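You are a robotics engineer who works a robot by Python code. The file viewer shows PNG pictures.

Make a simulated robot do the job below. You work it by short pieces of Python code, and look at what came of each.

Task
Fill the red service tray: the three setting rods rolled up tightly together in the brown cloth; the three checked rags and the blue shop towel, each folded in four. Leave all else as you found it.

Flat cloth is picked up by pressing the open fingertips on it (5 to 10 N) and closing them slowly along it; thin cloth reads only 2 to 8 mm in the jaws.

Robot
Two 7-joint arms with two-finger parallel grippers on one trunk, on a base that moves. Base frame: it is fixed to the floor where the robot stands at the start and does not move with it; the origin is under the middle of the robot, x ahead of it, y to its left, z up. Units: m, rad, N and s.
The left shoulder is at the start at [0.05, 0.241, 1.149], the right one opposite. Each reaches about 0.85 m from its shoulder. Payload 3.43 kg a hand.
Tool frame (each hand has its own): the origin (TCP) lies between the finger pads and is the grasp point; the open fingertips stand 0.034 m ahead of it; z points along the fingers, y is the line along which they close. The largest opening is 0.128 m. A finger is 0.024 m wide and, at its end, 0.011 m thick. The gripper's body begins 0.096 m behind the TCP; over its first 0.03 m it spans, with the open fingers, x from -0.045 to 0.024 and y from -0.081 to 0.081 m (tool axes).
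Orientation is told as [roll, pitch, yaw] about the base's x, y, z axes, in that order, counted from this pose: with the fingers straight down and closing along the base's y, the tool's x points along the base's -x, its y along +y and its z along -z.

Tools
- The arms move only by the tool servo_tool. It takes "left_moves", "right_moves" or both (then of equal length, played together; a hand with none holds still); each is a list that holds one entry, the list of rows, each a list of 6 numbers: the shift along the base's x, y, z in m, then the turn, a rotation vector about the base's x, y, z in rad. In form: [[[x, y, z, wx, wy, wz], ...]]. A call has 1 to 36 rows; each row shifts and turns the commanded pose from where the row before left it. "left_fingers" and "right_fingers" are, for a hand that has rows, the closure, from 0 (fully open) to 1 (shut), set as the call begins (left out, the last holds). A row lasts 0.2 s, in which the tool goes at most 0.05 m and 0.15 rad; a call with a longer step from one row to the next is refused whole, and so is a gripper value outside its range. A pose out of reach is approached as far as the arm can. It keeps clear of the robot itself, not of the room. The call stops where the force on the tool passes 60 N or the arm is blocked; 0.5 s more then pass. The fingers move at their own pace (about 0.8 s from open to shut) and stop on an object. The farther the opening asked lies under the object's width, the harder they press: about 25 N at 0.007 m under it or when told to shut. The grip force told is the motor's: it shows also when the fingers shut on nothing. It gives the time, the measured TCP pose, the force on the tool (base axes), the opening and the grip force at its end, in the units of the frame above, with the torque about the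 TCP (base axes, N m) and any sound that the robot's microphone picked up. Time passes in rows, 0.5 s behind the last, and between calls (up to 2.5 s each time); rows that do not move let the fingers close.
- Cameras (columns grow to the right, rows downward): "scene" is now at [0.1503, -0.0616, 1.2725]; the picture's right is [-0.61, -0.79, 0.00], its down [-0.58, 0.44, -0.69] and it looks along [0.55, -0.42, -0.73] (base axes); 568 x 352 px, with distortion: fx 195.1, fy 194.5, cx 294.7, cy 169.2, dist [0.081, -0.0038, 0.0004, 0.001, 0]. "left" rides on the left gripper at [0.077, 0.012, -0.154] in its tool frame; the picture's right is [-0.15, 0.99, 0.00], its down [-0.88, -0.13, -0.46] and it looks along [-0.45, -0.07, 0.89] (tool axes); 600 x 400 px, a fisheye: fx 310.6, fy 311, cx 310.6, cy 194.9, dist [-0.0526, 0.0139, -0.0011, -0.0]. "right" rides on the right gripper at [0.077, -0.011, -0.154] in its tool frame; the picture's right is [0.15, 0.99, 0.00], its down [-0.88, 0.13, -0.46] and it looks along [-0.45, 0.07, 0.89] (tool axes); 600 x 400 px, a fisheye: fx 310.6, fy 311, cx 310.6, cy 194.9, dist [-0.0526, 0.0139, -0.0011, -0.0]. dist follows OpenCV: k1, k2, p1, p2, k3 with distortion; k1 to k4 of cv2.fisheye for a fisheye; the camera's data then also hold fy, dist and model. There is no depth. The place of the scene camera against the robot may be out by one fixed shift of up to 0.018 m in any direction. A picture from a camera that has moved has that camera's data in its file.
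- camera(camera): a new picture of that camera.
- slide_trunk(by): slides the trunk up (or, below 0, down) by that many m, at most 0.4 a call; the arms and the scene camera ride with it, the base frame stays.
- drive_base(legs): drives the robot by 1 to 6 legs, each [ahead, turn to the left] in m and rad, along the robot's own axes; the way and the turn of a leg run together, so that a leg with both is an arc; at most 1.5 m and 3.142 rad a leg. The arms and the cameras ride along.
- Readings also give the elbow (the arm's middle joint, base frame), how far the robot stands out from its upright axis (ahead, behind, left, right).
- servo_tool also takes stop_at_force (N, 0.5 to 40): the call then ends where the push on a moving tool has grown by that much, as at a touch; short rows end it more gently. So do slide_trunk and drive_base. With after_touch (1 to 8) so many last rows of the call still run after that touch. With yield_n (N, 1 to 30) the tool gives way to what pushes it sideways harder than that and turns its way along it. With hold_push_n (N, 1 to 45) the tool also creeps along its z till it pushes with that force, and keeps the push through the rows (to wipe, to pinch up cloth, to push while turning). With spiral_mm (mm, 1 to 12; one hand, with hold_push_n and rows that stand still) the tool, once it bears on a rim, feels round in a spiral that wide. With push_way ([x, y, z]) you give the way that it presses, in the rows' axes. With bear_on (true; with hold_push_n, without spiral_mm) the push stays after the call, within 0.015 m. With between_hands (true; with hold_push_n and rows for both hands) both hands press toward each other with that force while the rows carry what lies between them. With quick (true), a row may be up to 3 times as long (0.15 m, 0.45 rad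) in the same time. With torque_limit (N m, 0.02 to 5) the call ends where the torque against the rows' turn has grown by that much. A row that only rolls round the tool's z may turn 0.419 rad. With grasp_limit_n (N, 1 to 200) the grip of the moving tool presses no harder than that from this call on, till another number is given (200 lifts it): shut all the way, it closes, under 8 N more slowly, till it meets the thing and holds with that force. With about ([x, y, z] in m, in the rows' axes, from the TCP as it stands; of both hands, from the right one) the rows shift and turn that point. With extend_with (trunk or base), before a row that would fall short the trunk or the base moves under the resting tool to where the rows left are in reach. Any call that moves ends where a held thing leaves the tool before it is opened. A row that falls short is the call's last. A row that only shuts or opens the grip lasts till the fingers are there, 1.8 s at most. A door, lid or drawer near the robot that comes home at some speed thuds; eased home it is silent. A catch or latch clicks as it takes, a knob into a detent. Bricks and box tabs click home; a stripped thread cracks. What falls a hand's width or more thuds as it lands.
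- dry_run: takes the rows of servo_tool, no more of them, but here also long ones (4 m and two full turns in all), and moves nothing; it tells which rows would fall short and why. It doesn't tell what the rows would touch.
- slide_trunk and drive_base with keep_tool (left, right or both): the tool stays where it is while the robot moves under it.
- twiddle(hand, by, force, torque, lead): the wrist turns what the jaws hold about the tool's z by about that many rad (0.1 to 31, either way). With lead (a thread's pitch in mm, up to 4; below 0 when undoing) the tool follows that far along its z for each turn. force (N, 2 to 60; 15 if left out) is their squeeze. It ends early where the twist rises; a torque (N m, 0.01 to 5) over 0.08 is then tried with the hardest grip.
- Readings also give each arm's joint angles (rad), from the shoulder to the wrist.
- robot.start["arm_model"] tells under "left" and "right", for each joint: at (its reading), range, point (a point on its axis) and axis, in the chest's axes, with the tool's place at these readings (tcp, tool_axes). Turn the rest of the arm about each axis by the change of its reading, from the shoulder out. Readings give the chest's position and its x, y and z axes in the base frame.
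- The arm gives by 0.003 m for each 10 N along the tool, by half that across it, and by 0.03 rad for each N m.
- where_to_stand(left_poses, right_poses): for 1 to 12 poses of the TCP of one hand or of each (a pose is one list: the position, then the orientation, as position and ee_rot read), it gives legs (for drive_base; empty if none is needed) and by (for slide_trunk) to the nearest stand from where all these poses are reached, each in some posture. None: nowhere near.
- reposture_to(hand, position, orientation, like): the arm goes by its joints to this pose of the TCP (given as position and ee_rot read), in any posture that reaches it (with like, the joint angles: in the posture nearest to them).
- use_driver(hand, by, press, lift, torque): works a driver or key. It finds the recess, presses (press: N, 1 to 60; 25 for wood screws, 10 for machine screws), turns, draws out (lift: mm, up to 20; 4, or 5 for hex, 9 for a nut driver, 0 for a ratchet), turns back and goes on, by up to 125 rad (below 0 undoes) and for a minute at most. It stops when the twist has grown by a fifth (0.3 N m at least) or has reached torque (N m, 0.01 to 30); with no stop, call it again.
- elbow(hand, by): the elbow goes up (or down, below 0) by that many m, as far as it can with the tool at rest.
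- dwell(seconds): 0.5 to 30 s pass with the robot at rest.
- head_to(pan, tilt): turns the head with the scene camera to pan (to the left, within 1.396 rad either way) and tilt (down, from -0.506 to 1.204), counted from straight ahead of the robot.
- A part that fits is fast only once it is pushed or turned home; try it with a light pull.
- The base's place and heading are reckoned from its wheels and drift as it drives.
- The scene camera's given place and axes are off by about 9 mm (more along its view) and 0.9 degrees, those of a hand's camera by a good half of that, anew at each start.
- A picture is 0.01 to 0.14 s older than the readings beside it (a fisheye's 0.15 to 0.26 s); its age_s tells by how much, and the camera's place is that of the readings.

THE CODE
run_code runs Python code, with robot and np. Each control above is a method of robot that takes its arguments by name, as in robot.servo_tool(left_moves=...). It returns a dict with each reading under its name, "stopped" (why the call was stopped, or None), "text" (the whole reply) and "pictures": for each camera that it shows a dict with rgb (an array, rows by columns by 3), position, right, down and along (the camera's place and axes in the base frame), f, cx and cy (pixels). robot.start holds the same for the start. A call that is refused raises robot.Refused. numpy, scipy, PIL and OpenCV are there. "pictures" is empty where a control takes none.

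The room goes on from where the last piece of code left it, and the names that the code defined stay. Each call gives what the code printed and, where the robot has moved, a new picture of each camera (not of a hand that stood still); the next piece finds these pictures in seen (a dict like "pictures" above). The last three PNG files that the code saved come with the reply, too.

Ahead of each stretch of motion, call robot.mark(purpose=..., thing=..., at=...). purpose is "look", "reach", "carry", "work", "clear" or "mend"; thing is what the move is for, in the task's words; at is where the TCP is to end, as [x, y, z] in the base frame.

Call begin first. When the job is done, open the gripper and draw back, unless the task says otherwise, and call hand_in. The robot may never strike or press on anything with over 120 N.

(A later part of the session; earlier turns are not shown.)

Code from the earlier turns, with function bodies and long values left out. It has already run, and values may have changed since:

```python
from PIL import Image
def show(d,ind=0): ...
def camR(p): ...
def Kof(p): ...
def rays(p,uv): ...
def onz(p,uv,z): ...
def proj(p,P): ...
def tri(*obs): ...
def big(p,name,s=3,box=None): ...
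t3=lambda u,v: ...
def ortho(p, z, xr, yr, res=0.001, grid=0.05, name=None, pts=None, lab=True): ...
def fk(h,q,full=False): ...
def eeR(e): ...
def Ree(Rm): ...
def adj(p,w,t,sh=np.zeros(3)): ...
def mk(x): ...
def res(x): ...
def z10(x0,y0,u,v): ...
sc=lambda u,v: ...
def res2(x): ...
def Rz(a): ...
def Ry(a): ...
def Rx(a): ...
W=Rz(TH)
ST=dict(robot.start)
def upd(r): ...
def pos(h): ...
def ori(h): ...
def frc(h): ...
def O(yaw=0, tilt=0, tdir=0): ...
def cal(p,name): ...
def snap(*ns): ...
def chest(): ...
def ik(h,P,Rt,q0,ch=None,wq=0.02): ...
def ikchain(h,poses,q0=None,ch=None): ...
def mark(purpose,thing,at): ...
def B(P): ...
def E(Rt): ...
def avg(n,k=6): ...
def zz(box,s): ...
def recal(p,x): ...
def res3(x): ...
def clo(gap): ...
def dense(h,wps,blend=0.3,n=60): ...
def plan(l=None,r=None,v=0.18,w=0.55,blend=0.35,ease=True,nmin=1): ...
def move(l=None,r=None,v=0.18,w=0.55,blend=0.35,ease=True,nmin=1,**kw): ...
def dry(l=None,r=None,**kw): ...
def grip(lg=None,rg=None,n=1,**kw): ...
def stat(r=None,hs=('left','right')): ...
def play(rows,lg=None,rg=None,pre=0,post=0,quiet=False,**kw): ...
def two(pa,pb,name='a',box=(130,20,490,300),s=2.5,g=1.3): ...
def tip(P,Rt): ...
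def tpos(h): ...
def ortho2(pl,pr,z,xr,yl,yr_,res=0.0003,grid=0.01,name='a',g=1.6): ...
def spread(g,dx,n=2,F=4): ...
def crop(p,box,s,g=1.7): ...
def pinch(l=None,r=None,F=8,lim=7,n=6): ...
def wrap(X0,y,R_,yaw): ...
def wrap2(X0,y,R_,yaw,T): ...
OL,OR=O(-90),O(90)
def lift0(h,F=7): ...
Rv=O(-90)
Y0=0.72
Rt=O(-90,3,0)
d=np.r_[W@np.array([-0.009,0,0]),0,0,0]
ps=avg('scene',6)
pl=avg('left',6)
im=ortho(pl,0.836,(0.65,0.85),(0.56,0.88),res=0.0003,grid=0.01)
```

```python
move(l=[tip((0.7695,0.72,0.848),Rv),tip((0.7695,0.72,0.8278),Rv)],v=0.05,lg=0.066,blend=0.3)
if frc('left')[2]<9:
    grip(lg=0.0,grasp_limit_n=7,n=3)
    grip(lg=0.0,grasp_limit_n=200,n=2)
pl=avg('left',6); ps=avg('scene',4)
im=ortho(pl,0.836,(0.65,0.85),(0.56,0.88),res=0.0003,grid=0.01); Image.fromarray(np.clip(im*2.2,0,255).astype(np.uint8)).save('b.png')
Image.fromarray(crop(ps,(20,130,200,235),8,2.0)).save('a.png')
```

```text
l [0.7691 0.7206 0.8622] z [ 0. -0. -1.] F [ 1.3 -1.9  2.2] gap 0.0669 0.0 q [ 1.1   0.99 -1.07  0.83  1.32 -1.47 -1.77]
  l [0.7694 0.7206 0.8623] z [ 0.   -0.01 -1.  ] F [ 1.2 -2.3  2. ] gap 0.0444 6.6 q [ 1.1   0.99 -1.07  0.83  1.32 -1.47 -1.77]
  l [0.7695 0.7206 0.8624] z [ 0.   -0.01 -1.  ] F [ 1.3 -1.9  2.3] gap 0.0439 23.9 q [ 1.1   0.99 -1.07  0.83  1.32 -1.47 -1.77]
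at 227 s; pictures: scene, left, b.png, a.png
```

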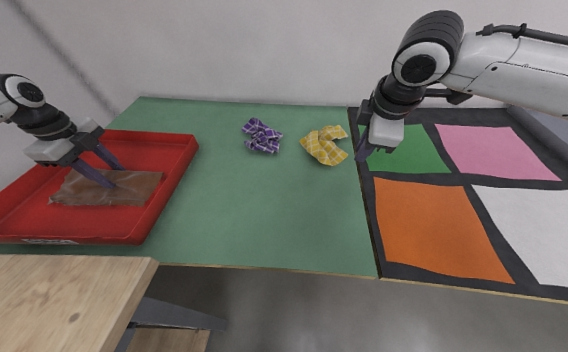

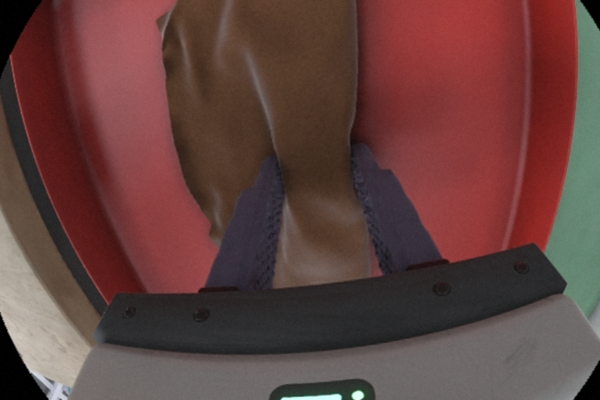

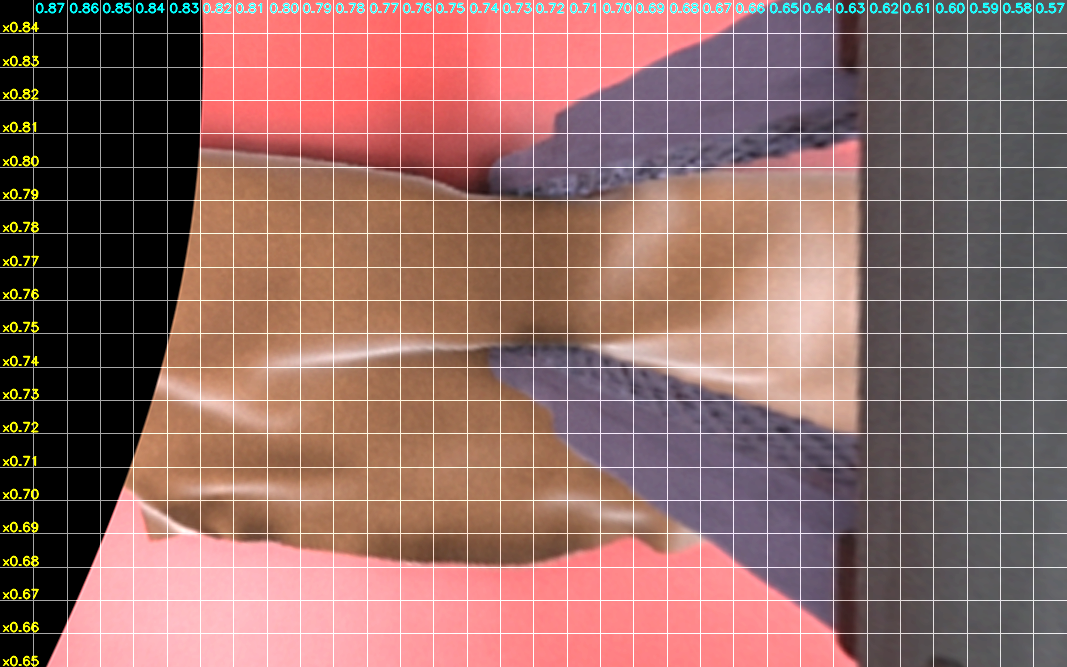

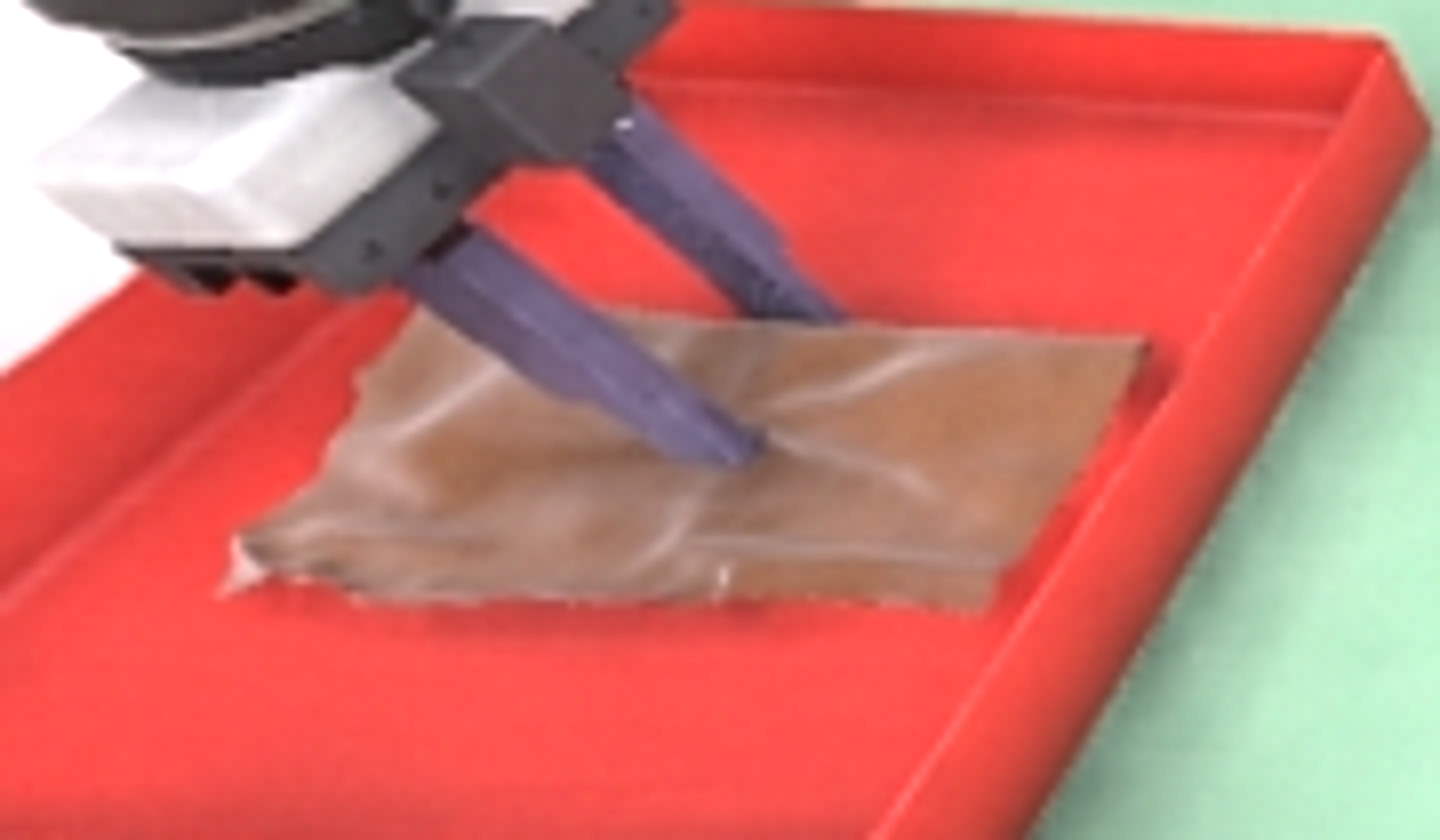

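```python
mark('work','brown cloth round the rods',(0.64,0.72,0.863))
pa=[(0.765,0.875,0),(0.778,0.905,0),(0.80,0.900,0),(0.795,0.888,0),(0.755,0.878,0),(0.715,0.860,0),(0.68,0.845,0),(0.655,0.836,0),(0.645,0.832,0),(0.640,0.8295,0)]
path=[tip((x,Y0,z),O(-90,t,0)) for x,z,t in pa]
move(l=path,v=0.125,blend=0.3)
pl=avg('left',6); ps=avg('scene',6)
im=ortho(pl,0.836,(0.56,0.72),(0.56,0.86),res=0.0003,grid=0.01); Image.fromarray(np.clip(im*2.2,0,255).astype(np.uint8)).save('b.png')
Image.fromarray(crop(ps,(0,170,170,255),9,2.0)).save('a.png')
```

```text
l [0.6409 0.7198 0.8661] z [ 0.  0. -1.] F [ 6.2 -2.1  5.7] gap 0.0437 23.2 q [ 0.83  1.48 -1.11  1.5   1.52 -1.29 -1.56]
at 230 s; pictures: scene, left, b.png, a.png
```

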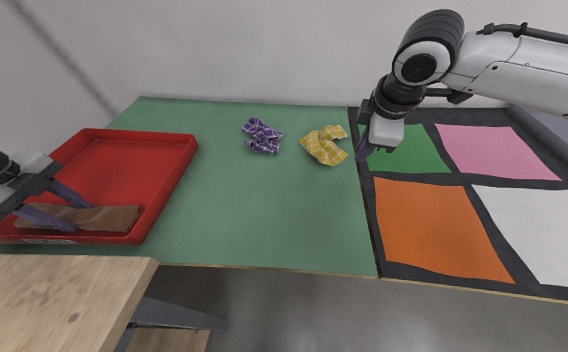

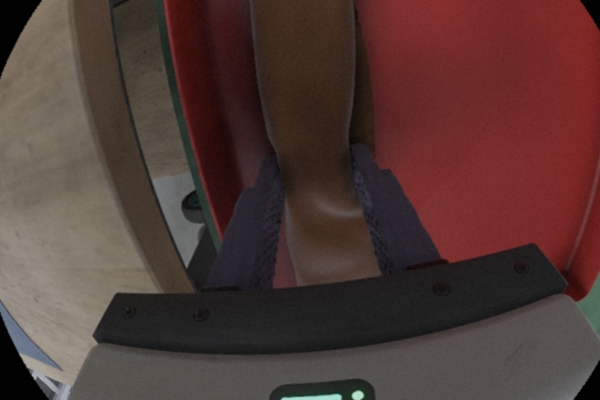

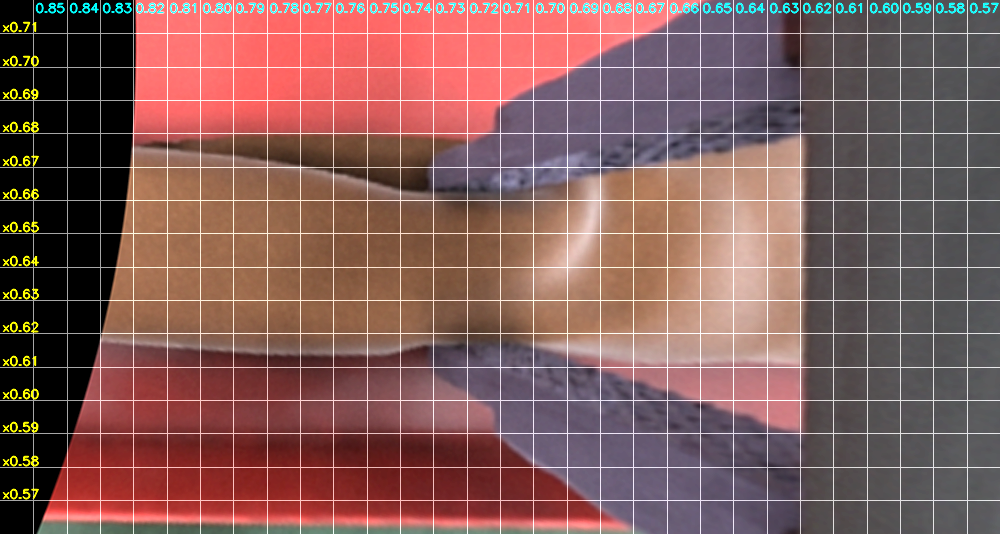

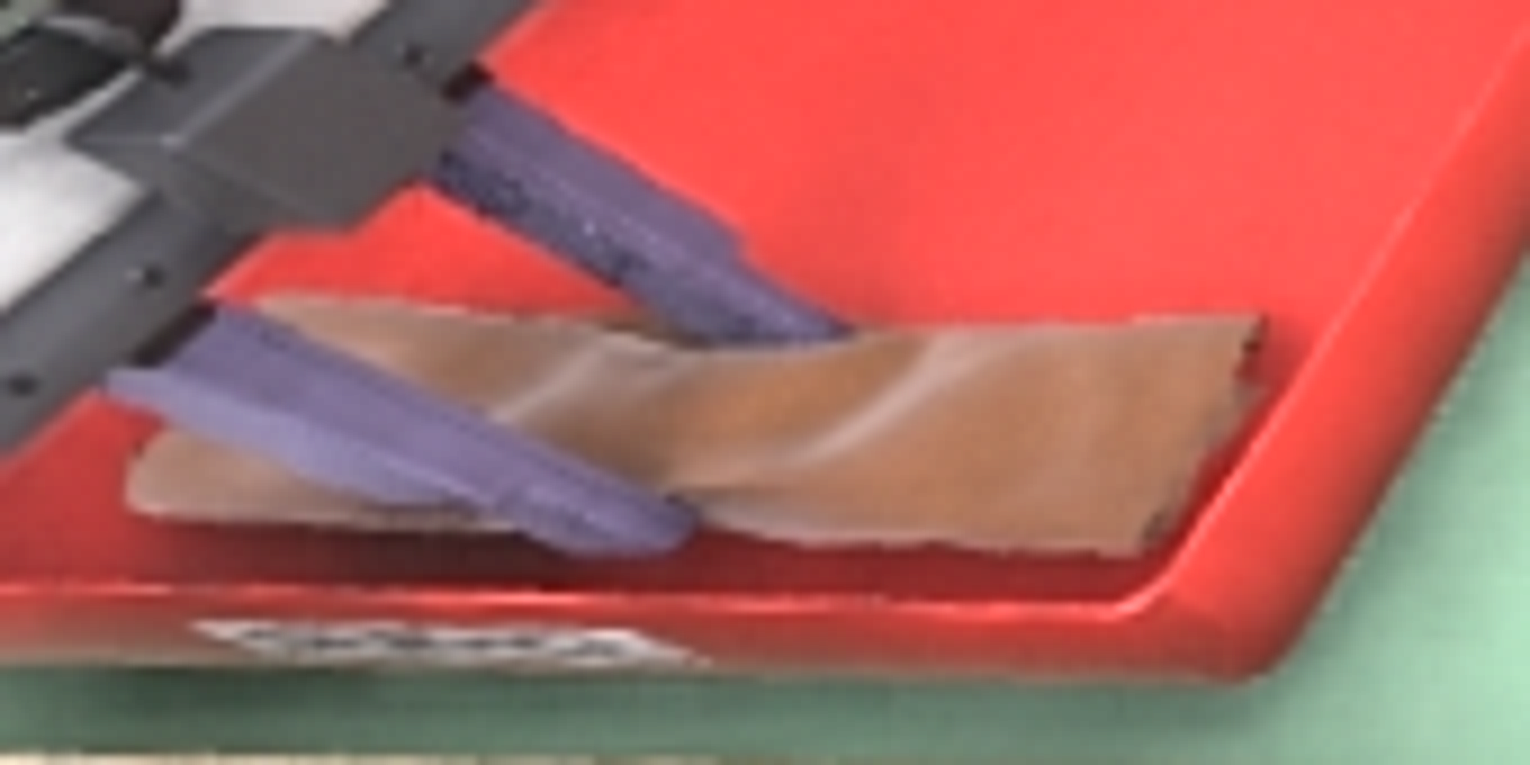

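```python
mark('mend','rods in the brown cloth, to roll them tighter',(0.68,0.235,0.859))
move(l=[tip((0.641,0.72,0.8312),Rv)],lg=0.050,v=0.02,ease=False,pre=2)
print(tpos('left'))
grip(lg=0.0,grasp_limit_n=200,n=3)
path=[tip((0.645,0.72,0.90),Rv),tip((0.645,0.68,0.957),Rv),tip((0.635,0.42,0.955),Rv),tip((0.60,0.26,0.915),Rv),tip((0.60,0.235,0.885),Rv),tip((0.635,0.235,0.86),Rv),tip((0.665,0.235,0.836),Rv),tip((0.68,0.235,0.8268),Rv)]
dry(l=path)
```

```text
l [0.6402 0.7196 0.8621] z [-0.01 -0.   -1.  ] F [ 1.  -0.   2.1] gap 0.0499 0.2 q [ 0.83  1.47 -1.11  1.48  1.52 -1.3  -1.56]
[0.6398 0.7196 0.8281]
  l [0.64   0.7196 0.8627] z [-0.01  0.   -1.  ] F [1.5 0.6 3.3] gap 0.0435 25.1 q [ 0.83  1.47 -1.11  1.48  1.52 -1.31 -1.56]
DRY every row is in reach
at 233 s; pictures: scene, left
```

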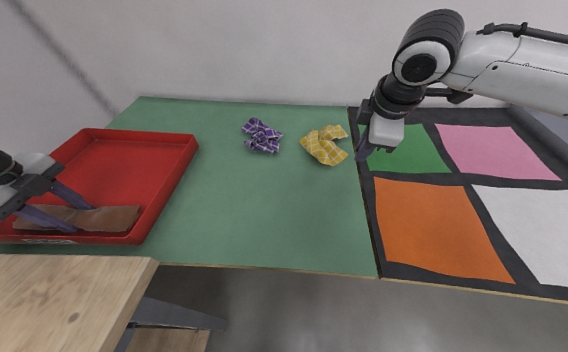

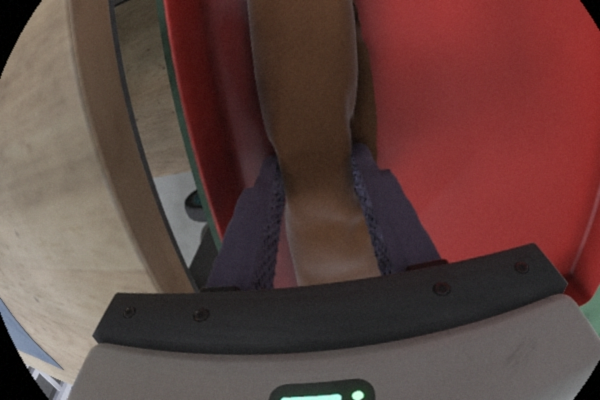

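```python
rows=plan(l=path,v=0.215,blend=0.3)['left']
rows=np.vstack([rows[:1]*0.35,rows[:1]*0.65,rows[1:]])
r=play({'left':rows})
if not r.get('stopped'):
    grip(lg=0.06,quiet=True)
    mark('reach','tail of the brown cloth',(0.615,0.345,0.90))
    move(l=[tip((0.68,0.237,0.862),Rv),tip((0.62,0.345,0.868),Rv)],r=[tip((0.70,0.05,0.92),O(88,8,0)),tip((0.62,0.125,0.868),O(90))],v=0.16)
pl=avg('left',5); pr=avg('right',5); ps=avg('scene',4)
two(pl,pr,'a',box=(100,0,520,330),s=2.2,g=1.5)
ortho2(pl,pr,0.824,(0.56,0.74),(0.235,0.40),(0.07,0.235),res=0.0003,name='b')
```

```text
l [0.6795 0.236  0.8603] z [ 0.   -0.01 -1.  ] F [-1.  -2.5 -2.8] gap 0.0435 24.8 q [ 1.18  0.48 -1.44  1.77  1.22 -1.57 -0.3 ]
  l [0.6199 0.3449 0.9022] z [ 0.  0. -1.] F [ 2.4 -2.  -1.1] gap 0.0605 0.0 q [ 1.18  0.89 -1.38  2.16  1.3  -1.61 -0.31]
  r [0.6197 0.1249 0.9018] z [ 0.  0. -1.] F [ 0.2 -0.2  1. ] gap 0.0161 0.0 q [ 1.29  0.35 -1.51  1.91  1.31 -1.62 -0.02]
at 240 s; pictures: scene, right, left, a.png, b.png
```

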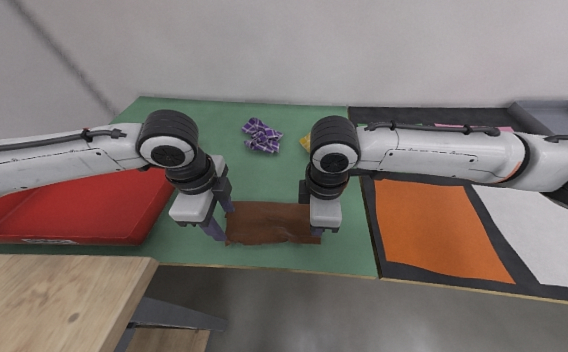

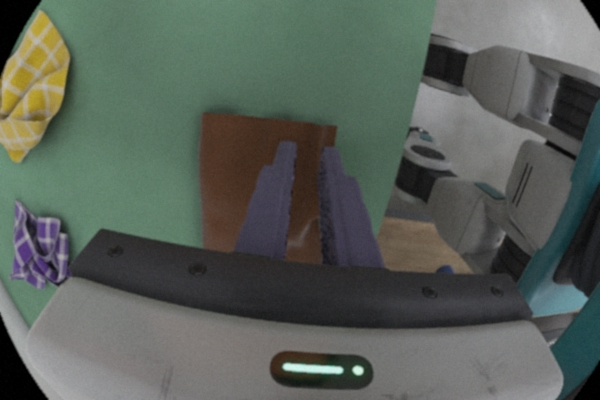

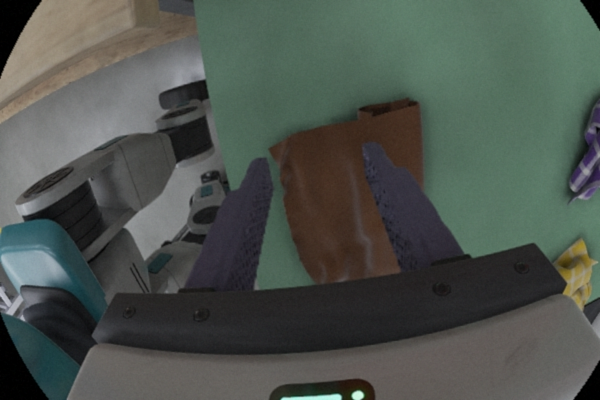

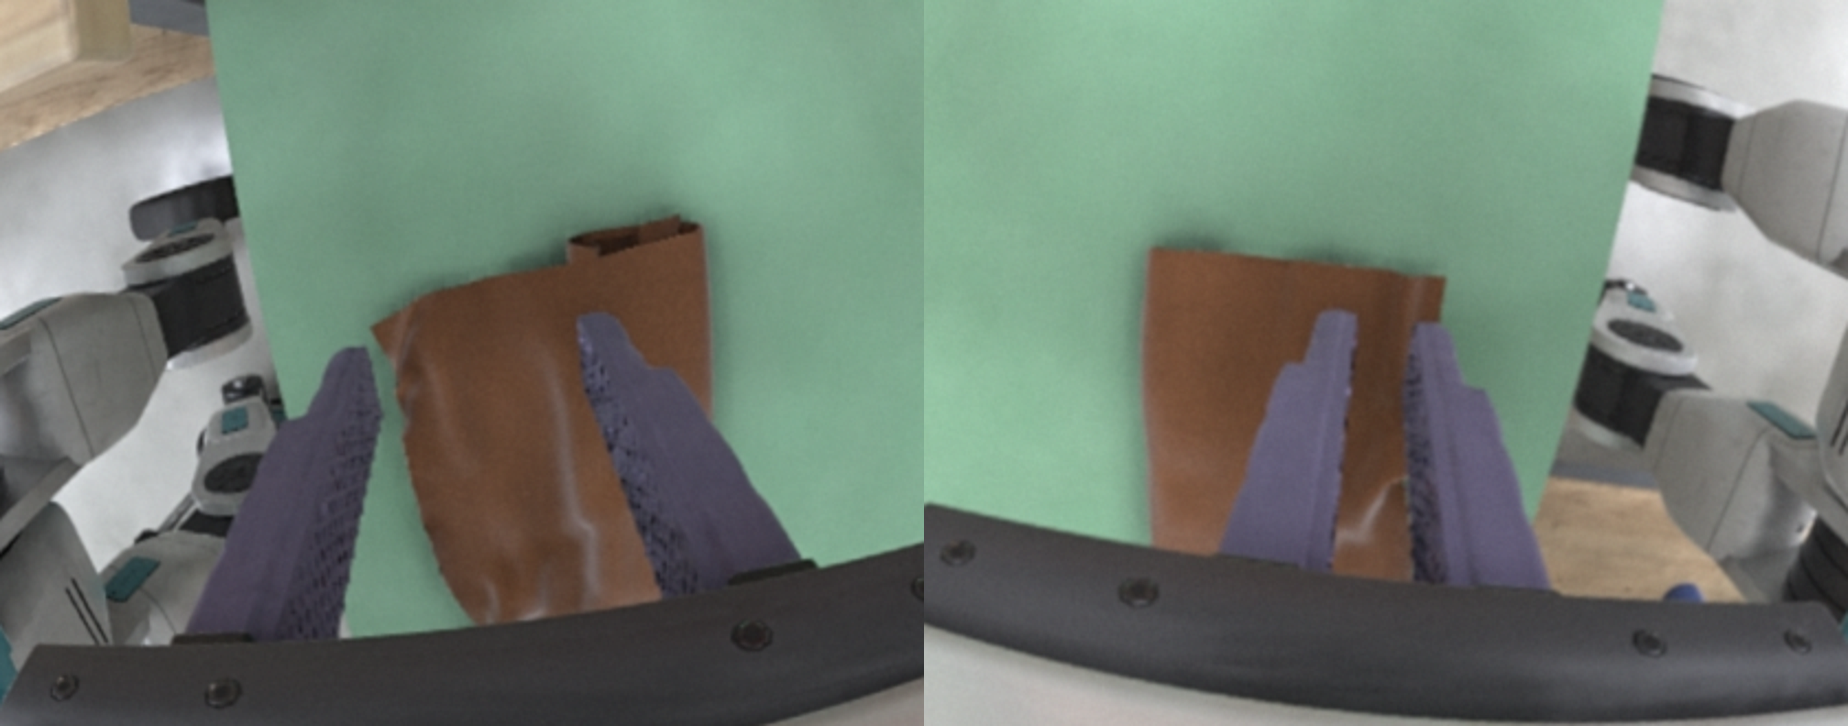

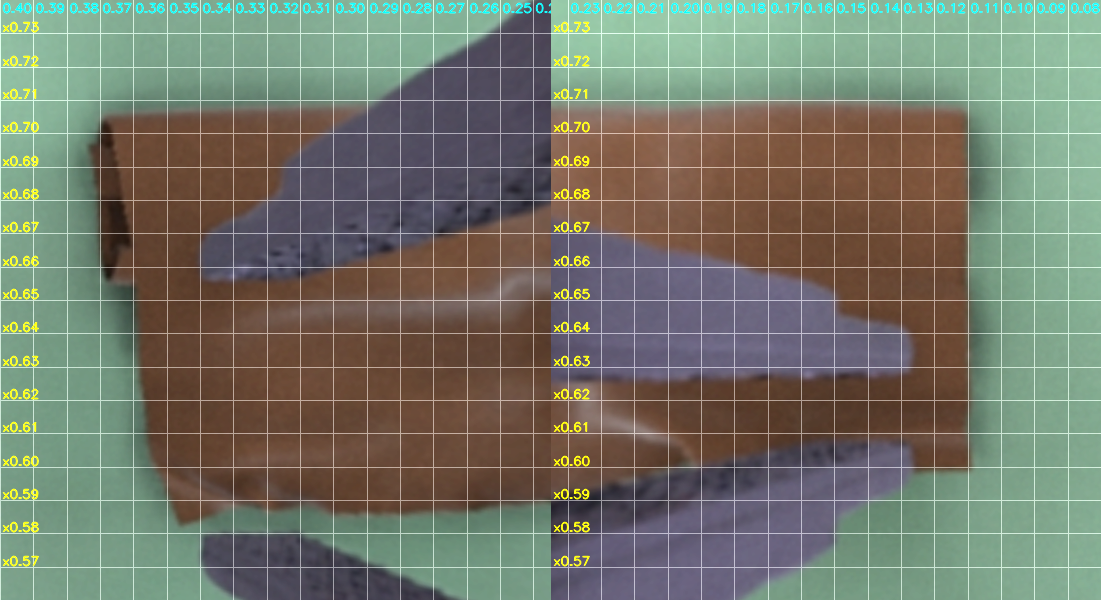

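```python
def gopinch(L=None,Rr=None,z=0.8213,g=0.02,F=8.5,v=0.07,above=0.02,OLx=None,ORx=None):
    a=OLx if OLx is not None else O(-90); b=ORx if ORx is not None else O(90)
    l=[tip((L[0],L[1],z+above),a),tip((L[0],L[1],z+0.0015),a)] if L is not None else None
    r=[tip((Rr[0],Rr[1],z+above),b),tip((Rr[0],Rr[1],z+0.0015),b)] if Rr is not None else None
    move(l=l,r=r,v=v,blend=0.25,lg=g if L is not None else None,rg=g if Rr is not None else None,quiet=True)
    hs=[h for h,x in(('left',L),('right',Rr)) if x is not None]
    play({h:np.zeros((4,6)) for h in hs},hold_push_n=F,quiet=True)
    return play({h:np.zeros((6,6)) for h in hs},lg=0 if L is not None else None,rg=0 if Rr is not None else None,grasp_limit_n=7,hold_push_n=F)
gopinch((0.6025,0.341),(0.6145,0.124))
```

```text
l [0.6026 0.3405 0.8556] z [-0. -0. -1.] F [-0.2  0.6  9.1] gap 0.0023 8.7 q [ 1.08  0.88 -1.45  2.16  1.18 -1.53 -0.3 ]
  r [0.6141 0.1247 0.8551] z [ 0.  0. -1.] F [-0.6  0.9  8.4] gap 0.0023 6.8 q [ 1.21  0.35 -1.58  1.88  1.21 -1.55 -0.04]
at 247 s; pictures: scene, right, left
```

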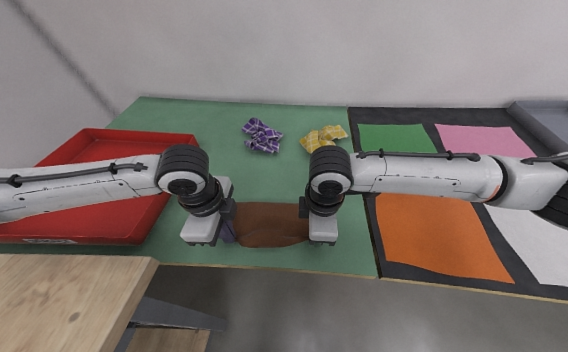

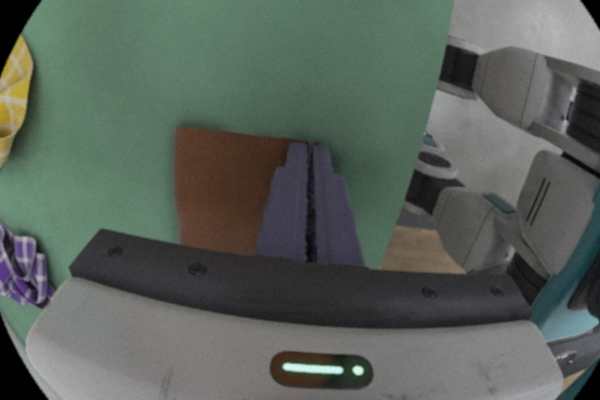

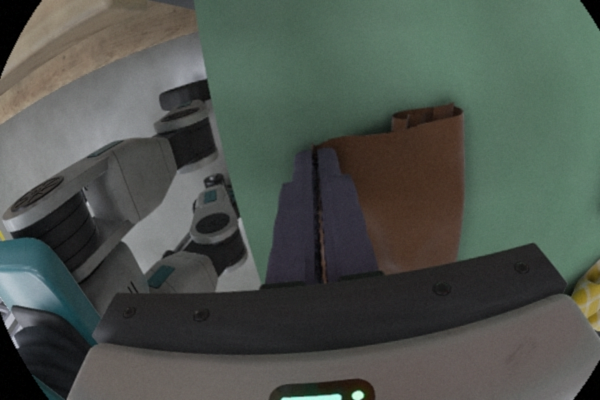

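```python
mark('work','brown cloth, to open the roll',(0.70,0.344,0.965))
move(l=[tip((0.625,0.343,0.885),Rv),tip((0.665,0.344,0.92),Rv),tip((0.700,0.344,0.932),Rv)],
     r=[tip((0.633,0.123,0.88),OR),tip((0.668,0.122,0.911),OR),tip((0.700,0.122,0.921),OR)],v=0.11,lg=0,rg=0,grasp_limit_n=16,pre=1)
pl=avg('left',5); pr=avg('right',5); ps=avg('scene',4)
two(pl,pr,'a',box=(170,40,450,330),s=3.3,g=1.8)
Image.fromarray(crop(ps,(200,150,360,260),8,2.0)).save('c.png')
```

```text
l [0.6999 0.3447 0.9623] z [-0.  0. -1.] F [-1.7 -2.9  0.7] gap 0.0021 15.5 q [ 1.32  0.76 -1.28  1.87  1.43 -1.73 -0.49]
  r [0.7    0.1224 0.9516] z [-0. -0. -1.] F [-0.2  1.1 -0.4] gap 0.0021 15.5 q [ 1.39  0.3  -1.41  1.63  1.41 -1.69 -0.27]
at 250 s; pictures: scene, right, left, a.png, c.png
```

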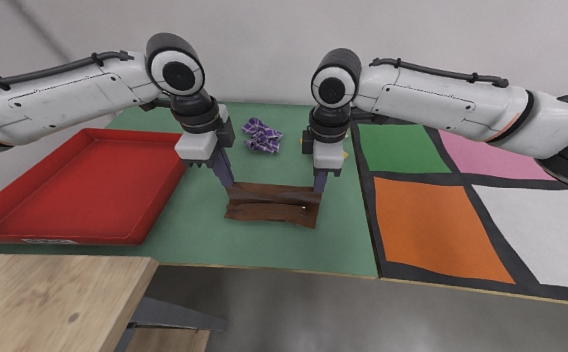

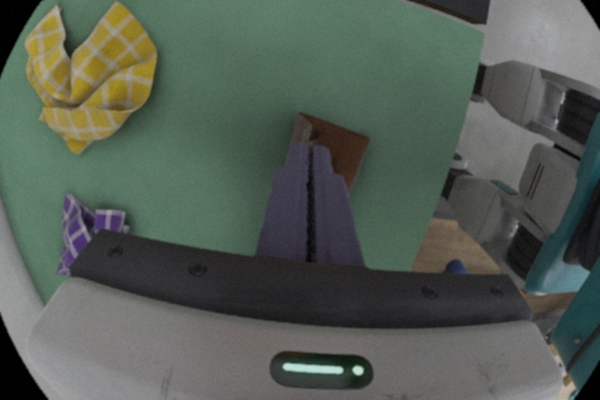

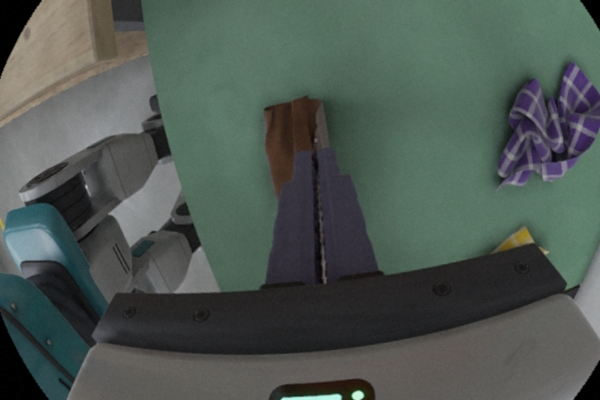

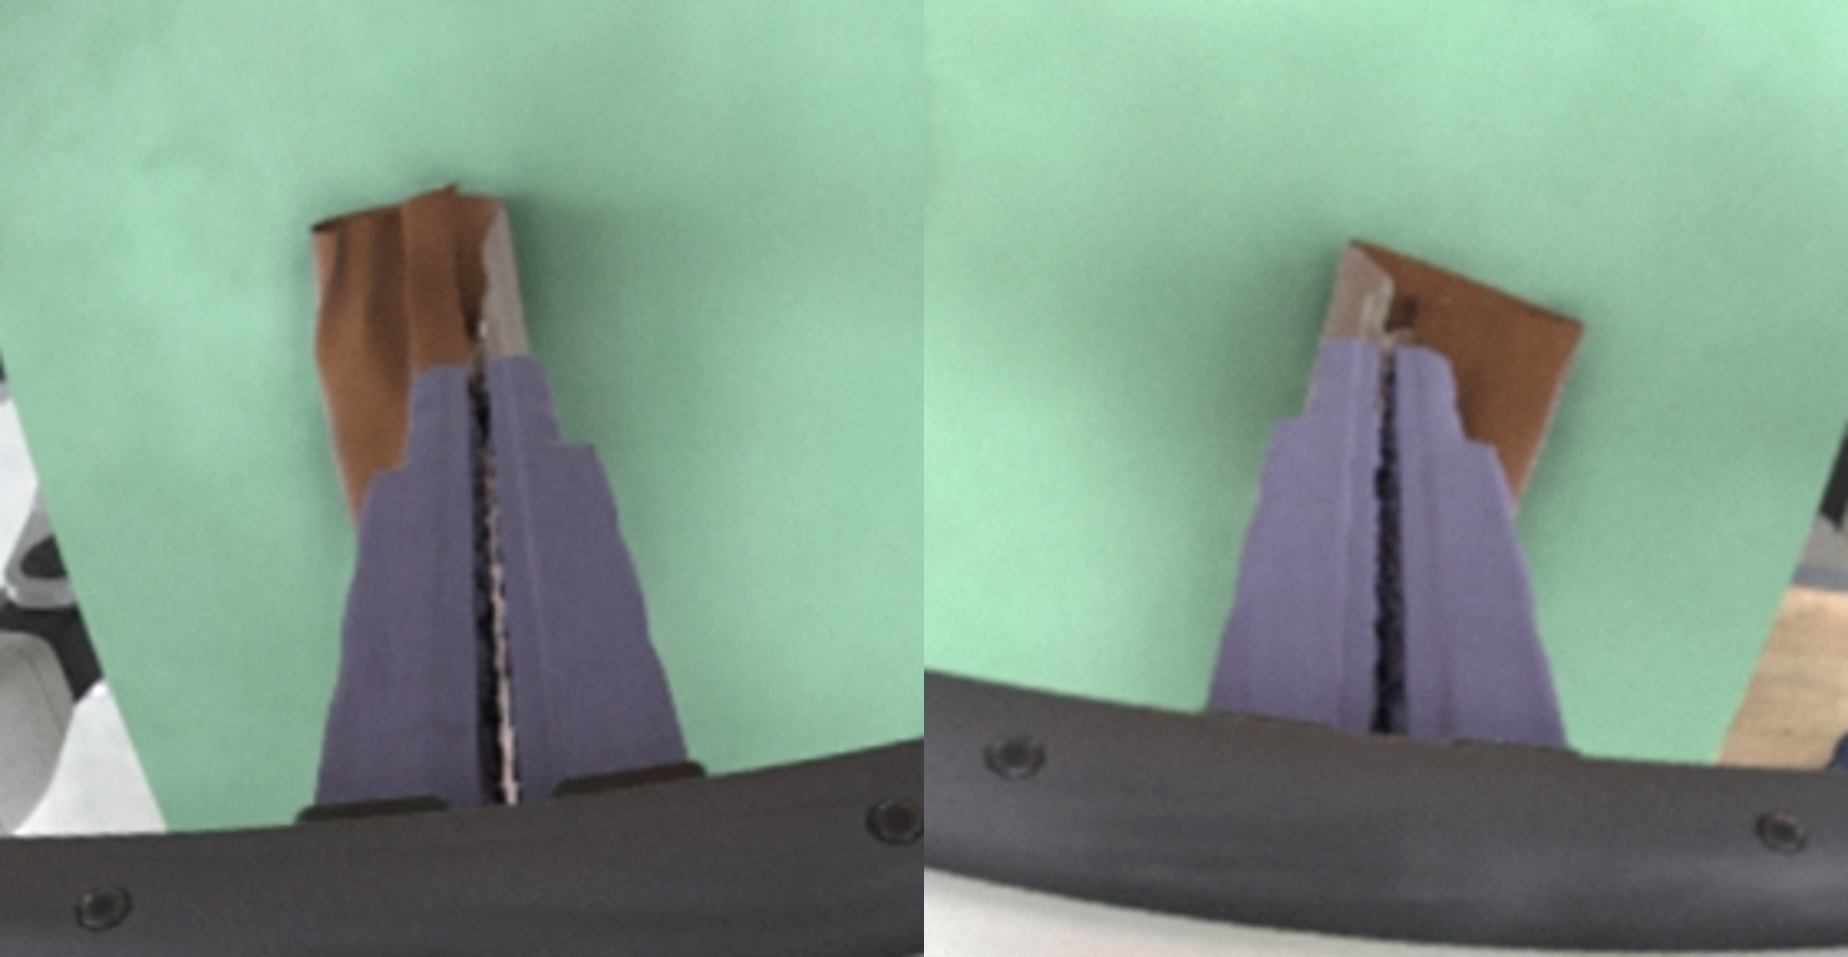

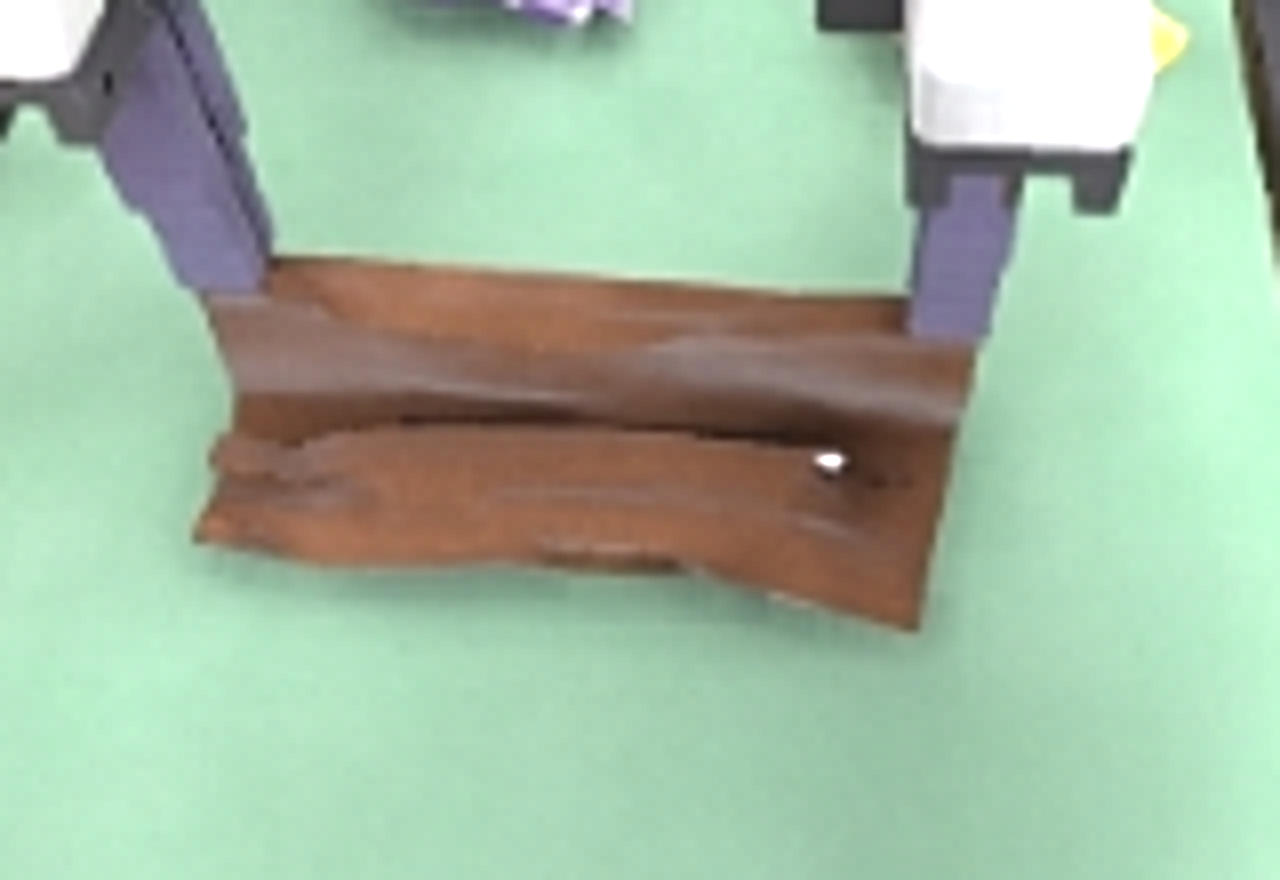

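```python
mark('work','brown cloth, to open the roll',(0.67,0.344,1.005))
move(l=[tip((0.688,0.344,0.952),Rv),tip((0.668,0.344,0.972),Rv)],
     r=[tip((0.690,0.122,0.938),OR),tip((0.672,0.122,0.957),OR)],v=0.05)
pl=avg('left',5); pr=avg('right',5); ps=avg('scene',6)
two(pl,pr,'a',box=(170,40,450,330),s=3.3,g=1.8)
Image.fromarray(crop(ps,(200,150,360,260),8,2.0)).save('c.png')
```

```text
l [0.6685 0.3432 1.0053] z [-0.  0. -1.] F [ 1.9 -2.3 -3.2] gap 0.0021 15.7 q [ 1.39  0.8  -1.24  1.99  1.53 -1.8  -0.39]
  r [0.6729 0.1211 0.9901] z [-0. -0. -1.] F [-0.3  1.4 -0.5] gap 0.0021 15.1 q [ 1.44  0.32 -1.36  1.75  1.47 -1.76 -0.17]
at 252 s; pictures: scene, right, left, a.png, c.png
```

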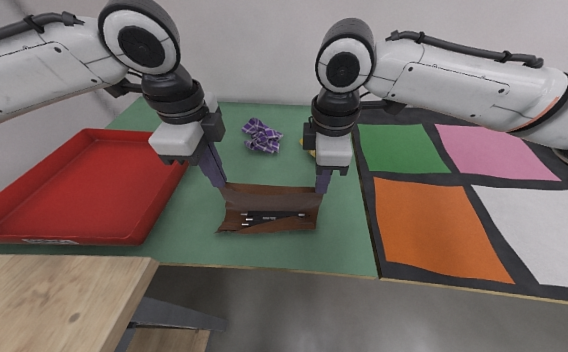

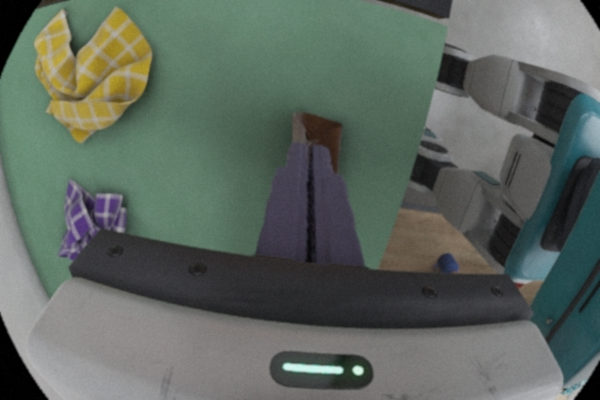

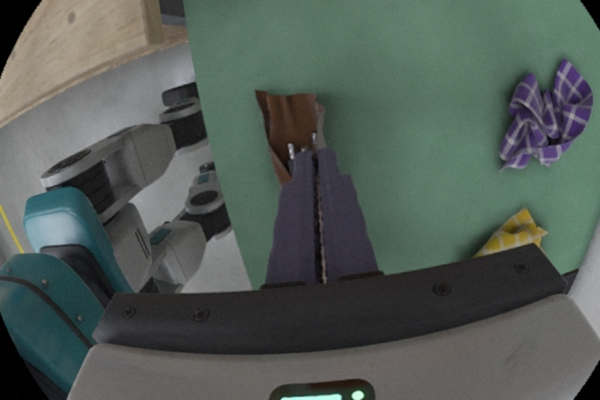

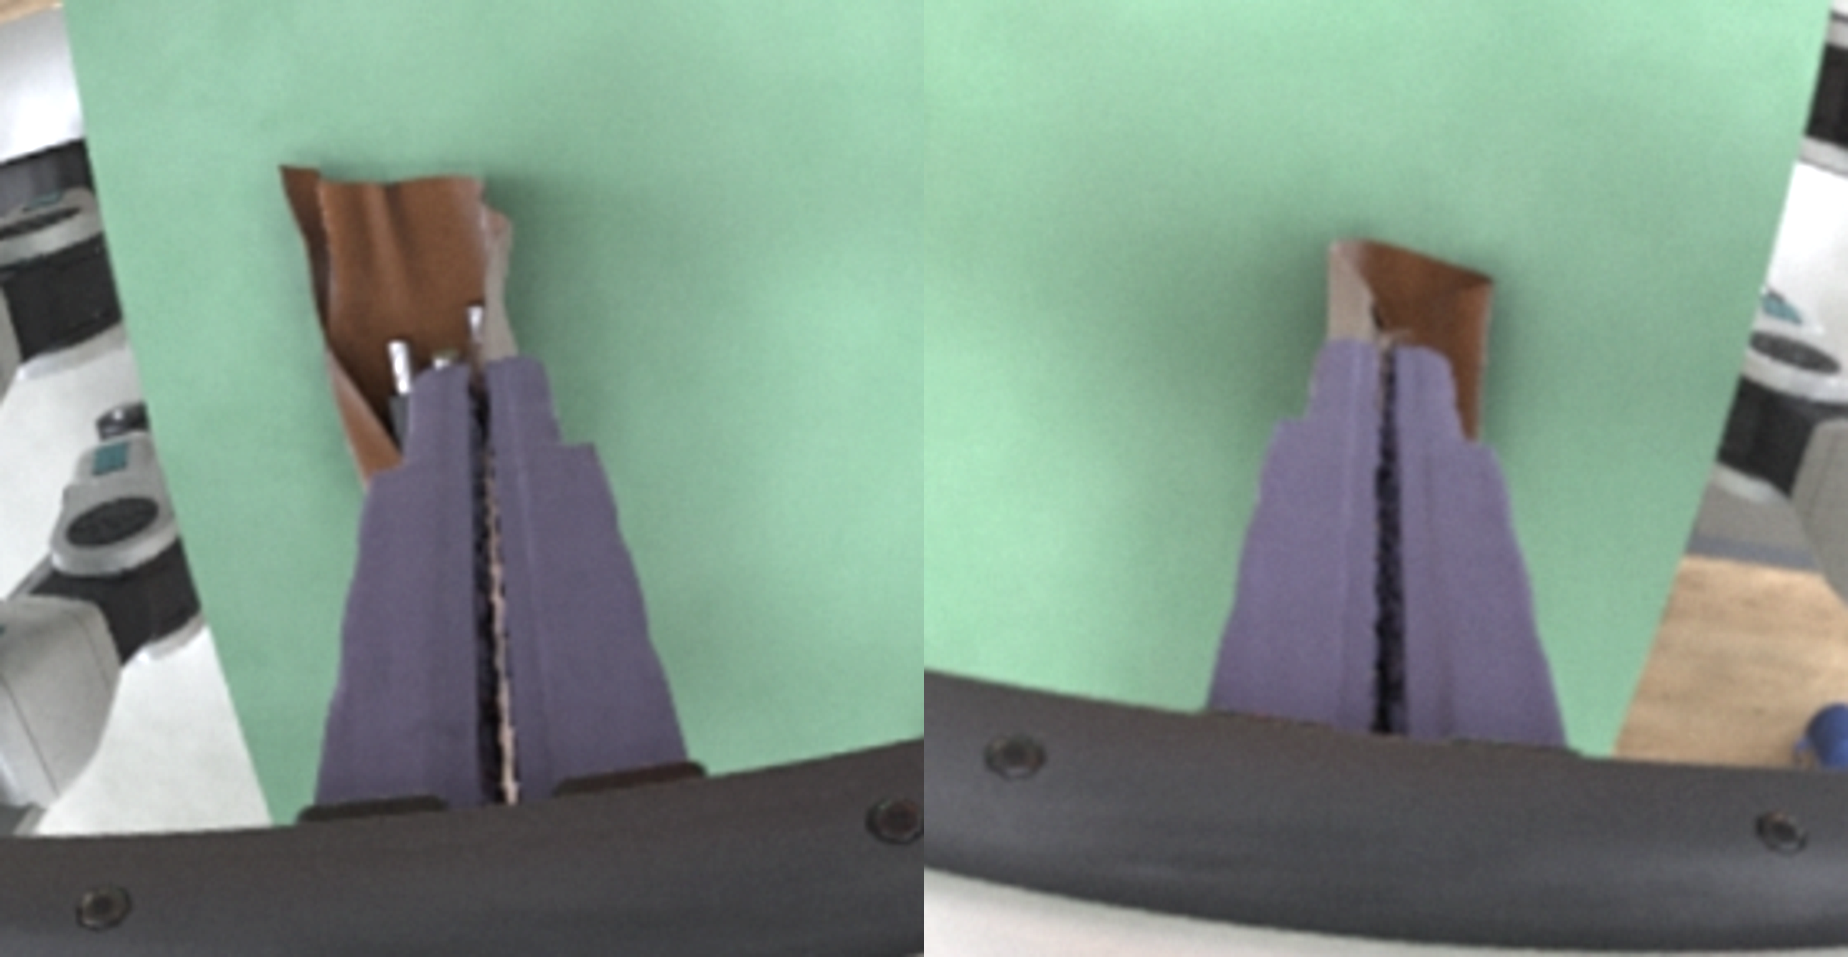

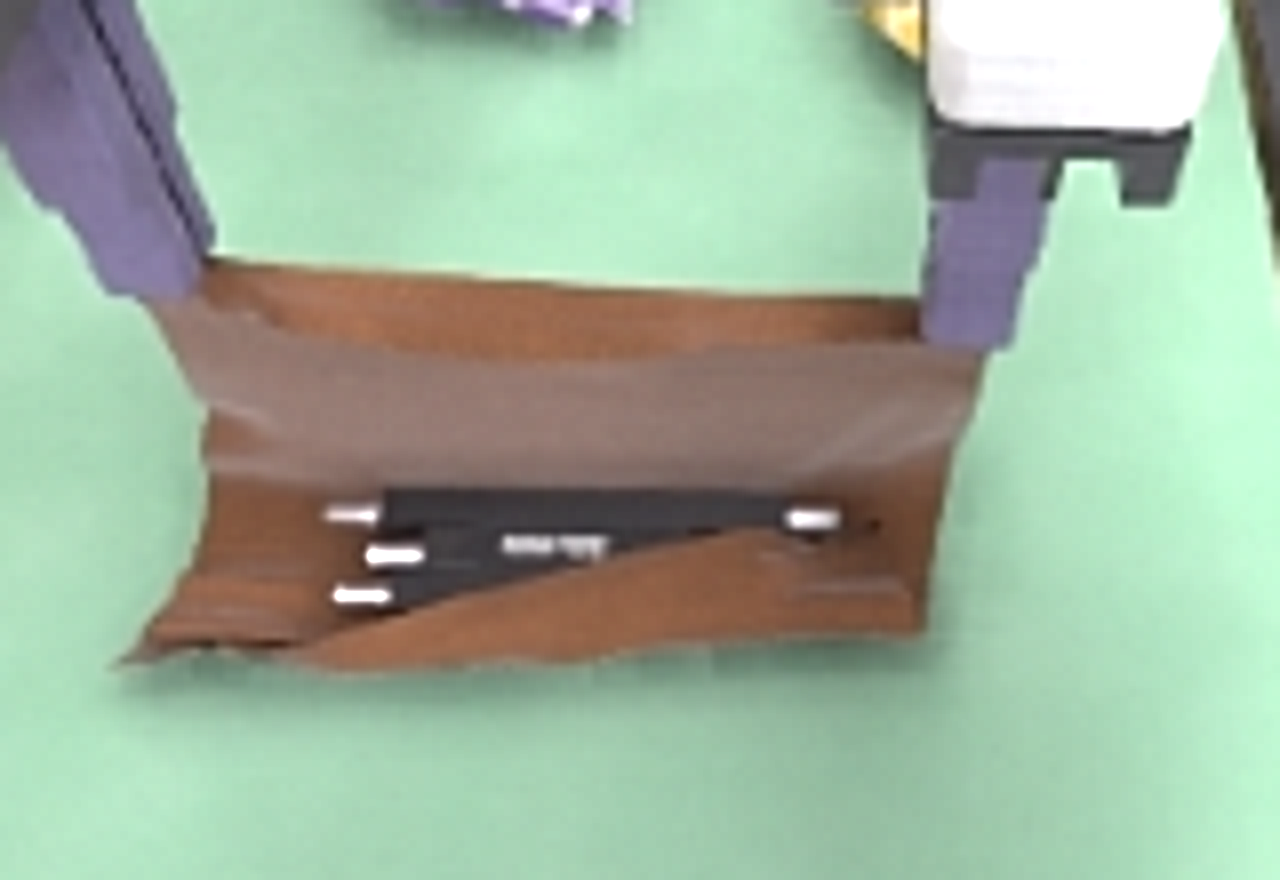

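```python
move(l=[tip((0.664,0.344,0.975),Rv)],r=[tip((0.662,0.122,0.975),OR)],v=0.04)
pl=avg('left',5); pr=avg('right',5); ps=avg('scene',6)
two(pl,pr,'a',box=(220,70,400,230),s=5,g=1.8)
Image.fromarray(crop(ps,(200,150,360,260),8,2.0)).save('c.png')
```

```text
l [0.664  0.3438 1.0094] z [ 0.  0. -1.] F [ 0.8  0.1 -2.2] gap 0.0021 15.6 q [ 1.4   0.81 -1.24  2.01  1.55 -1.81 -0.39]
  r [0.6618 0.122  1.009 ] z [-0. -0. -1.] F [-0.2  1.9 -0.2] gap 0.0021 16.0 q [ 1.53  0.33 -1.41  1.78  1.57 -1.73 -0.13]
at 254 s; pictures: scene, right, left, a.png, c.png
```

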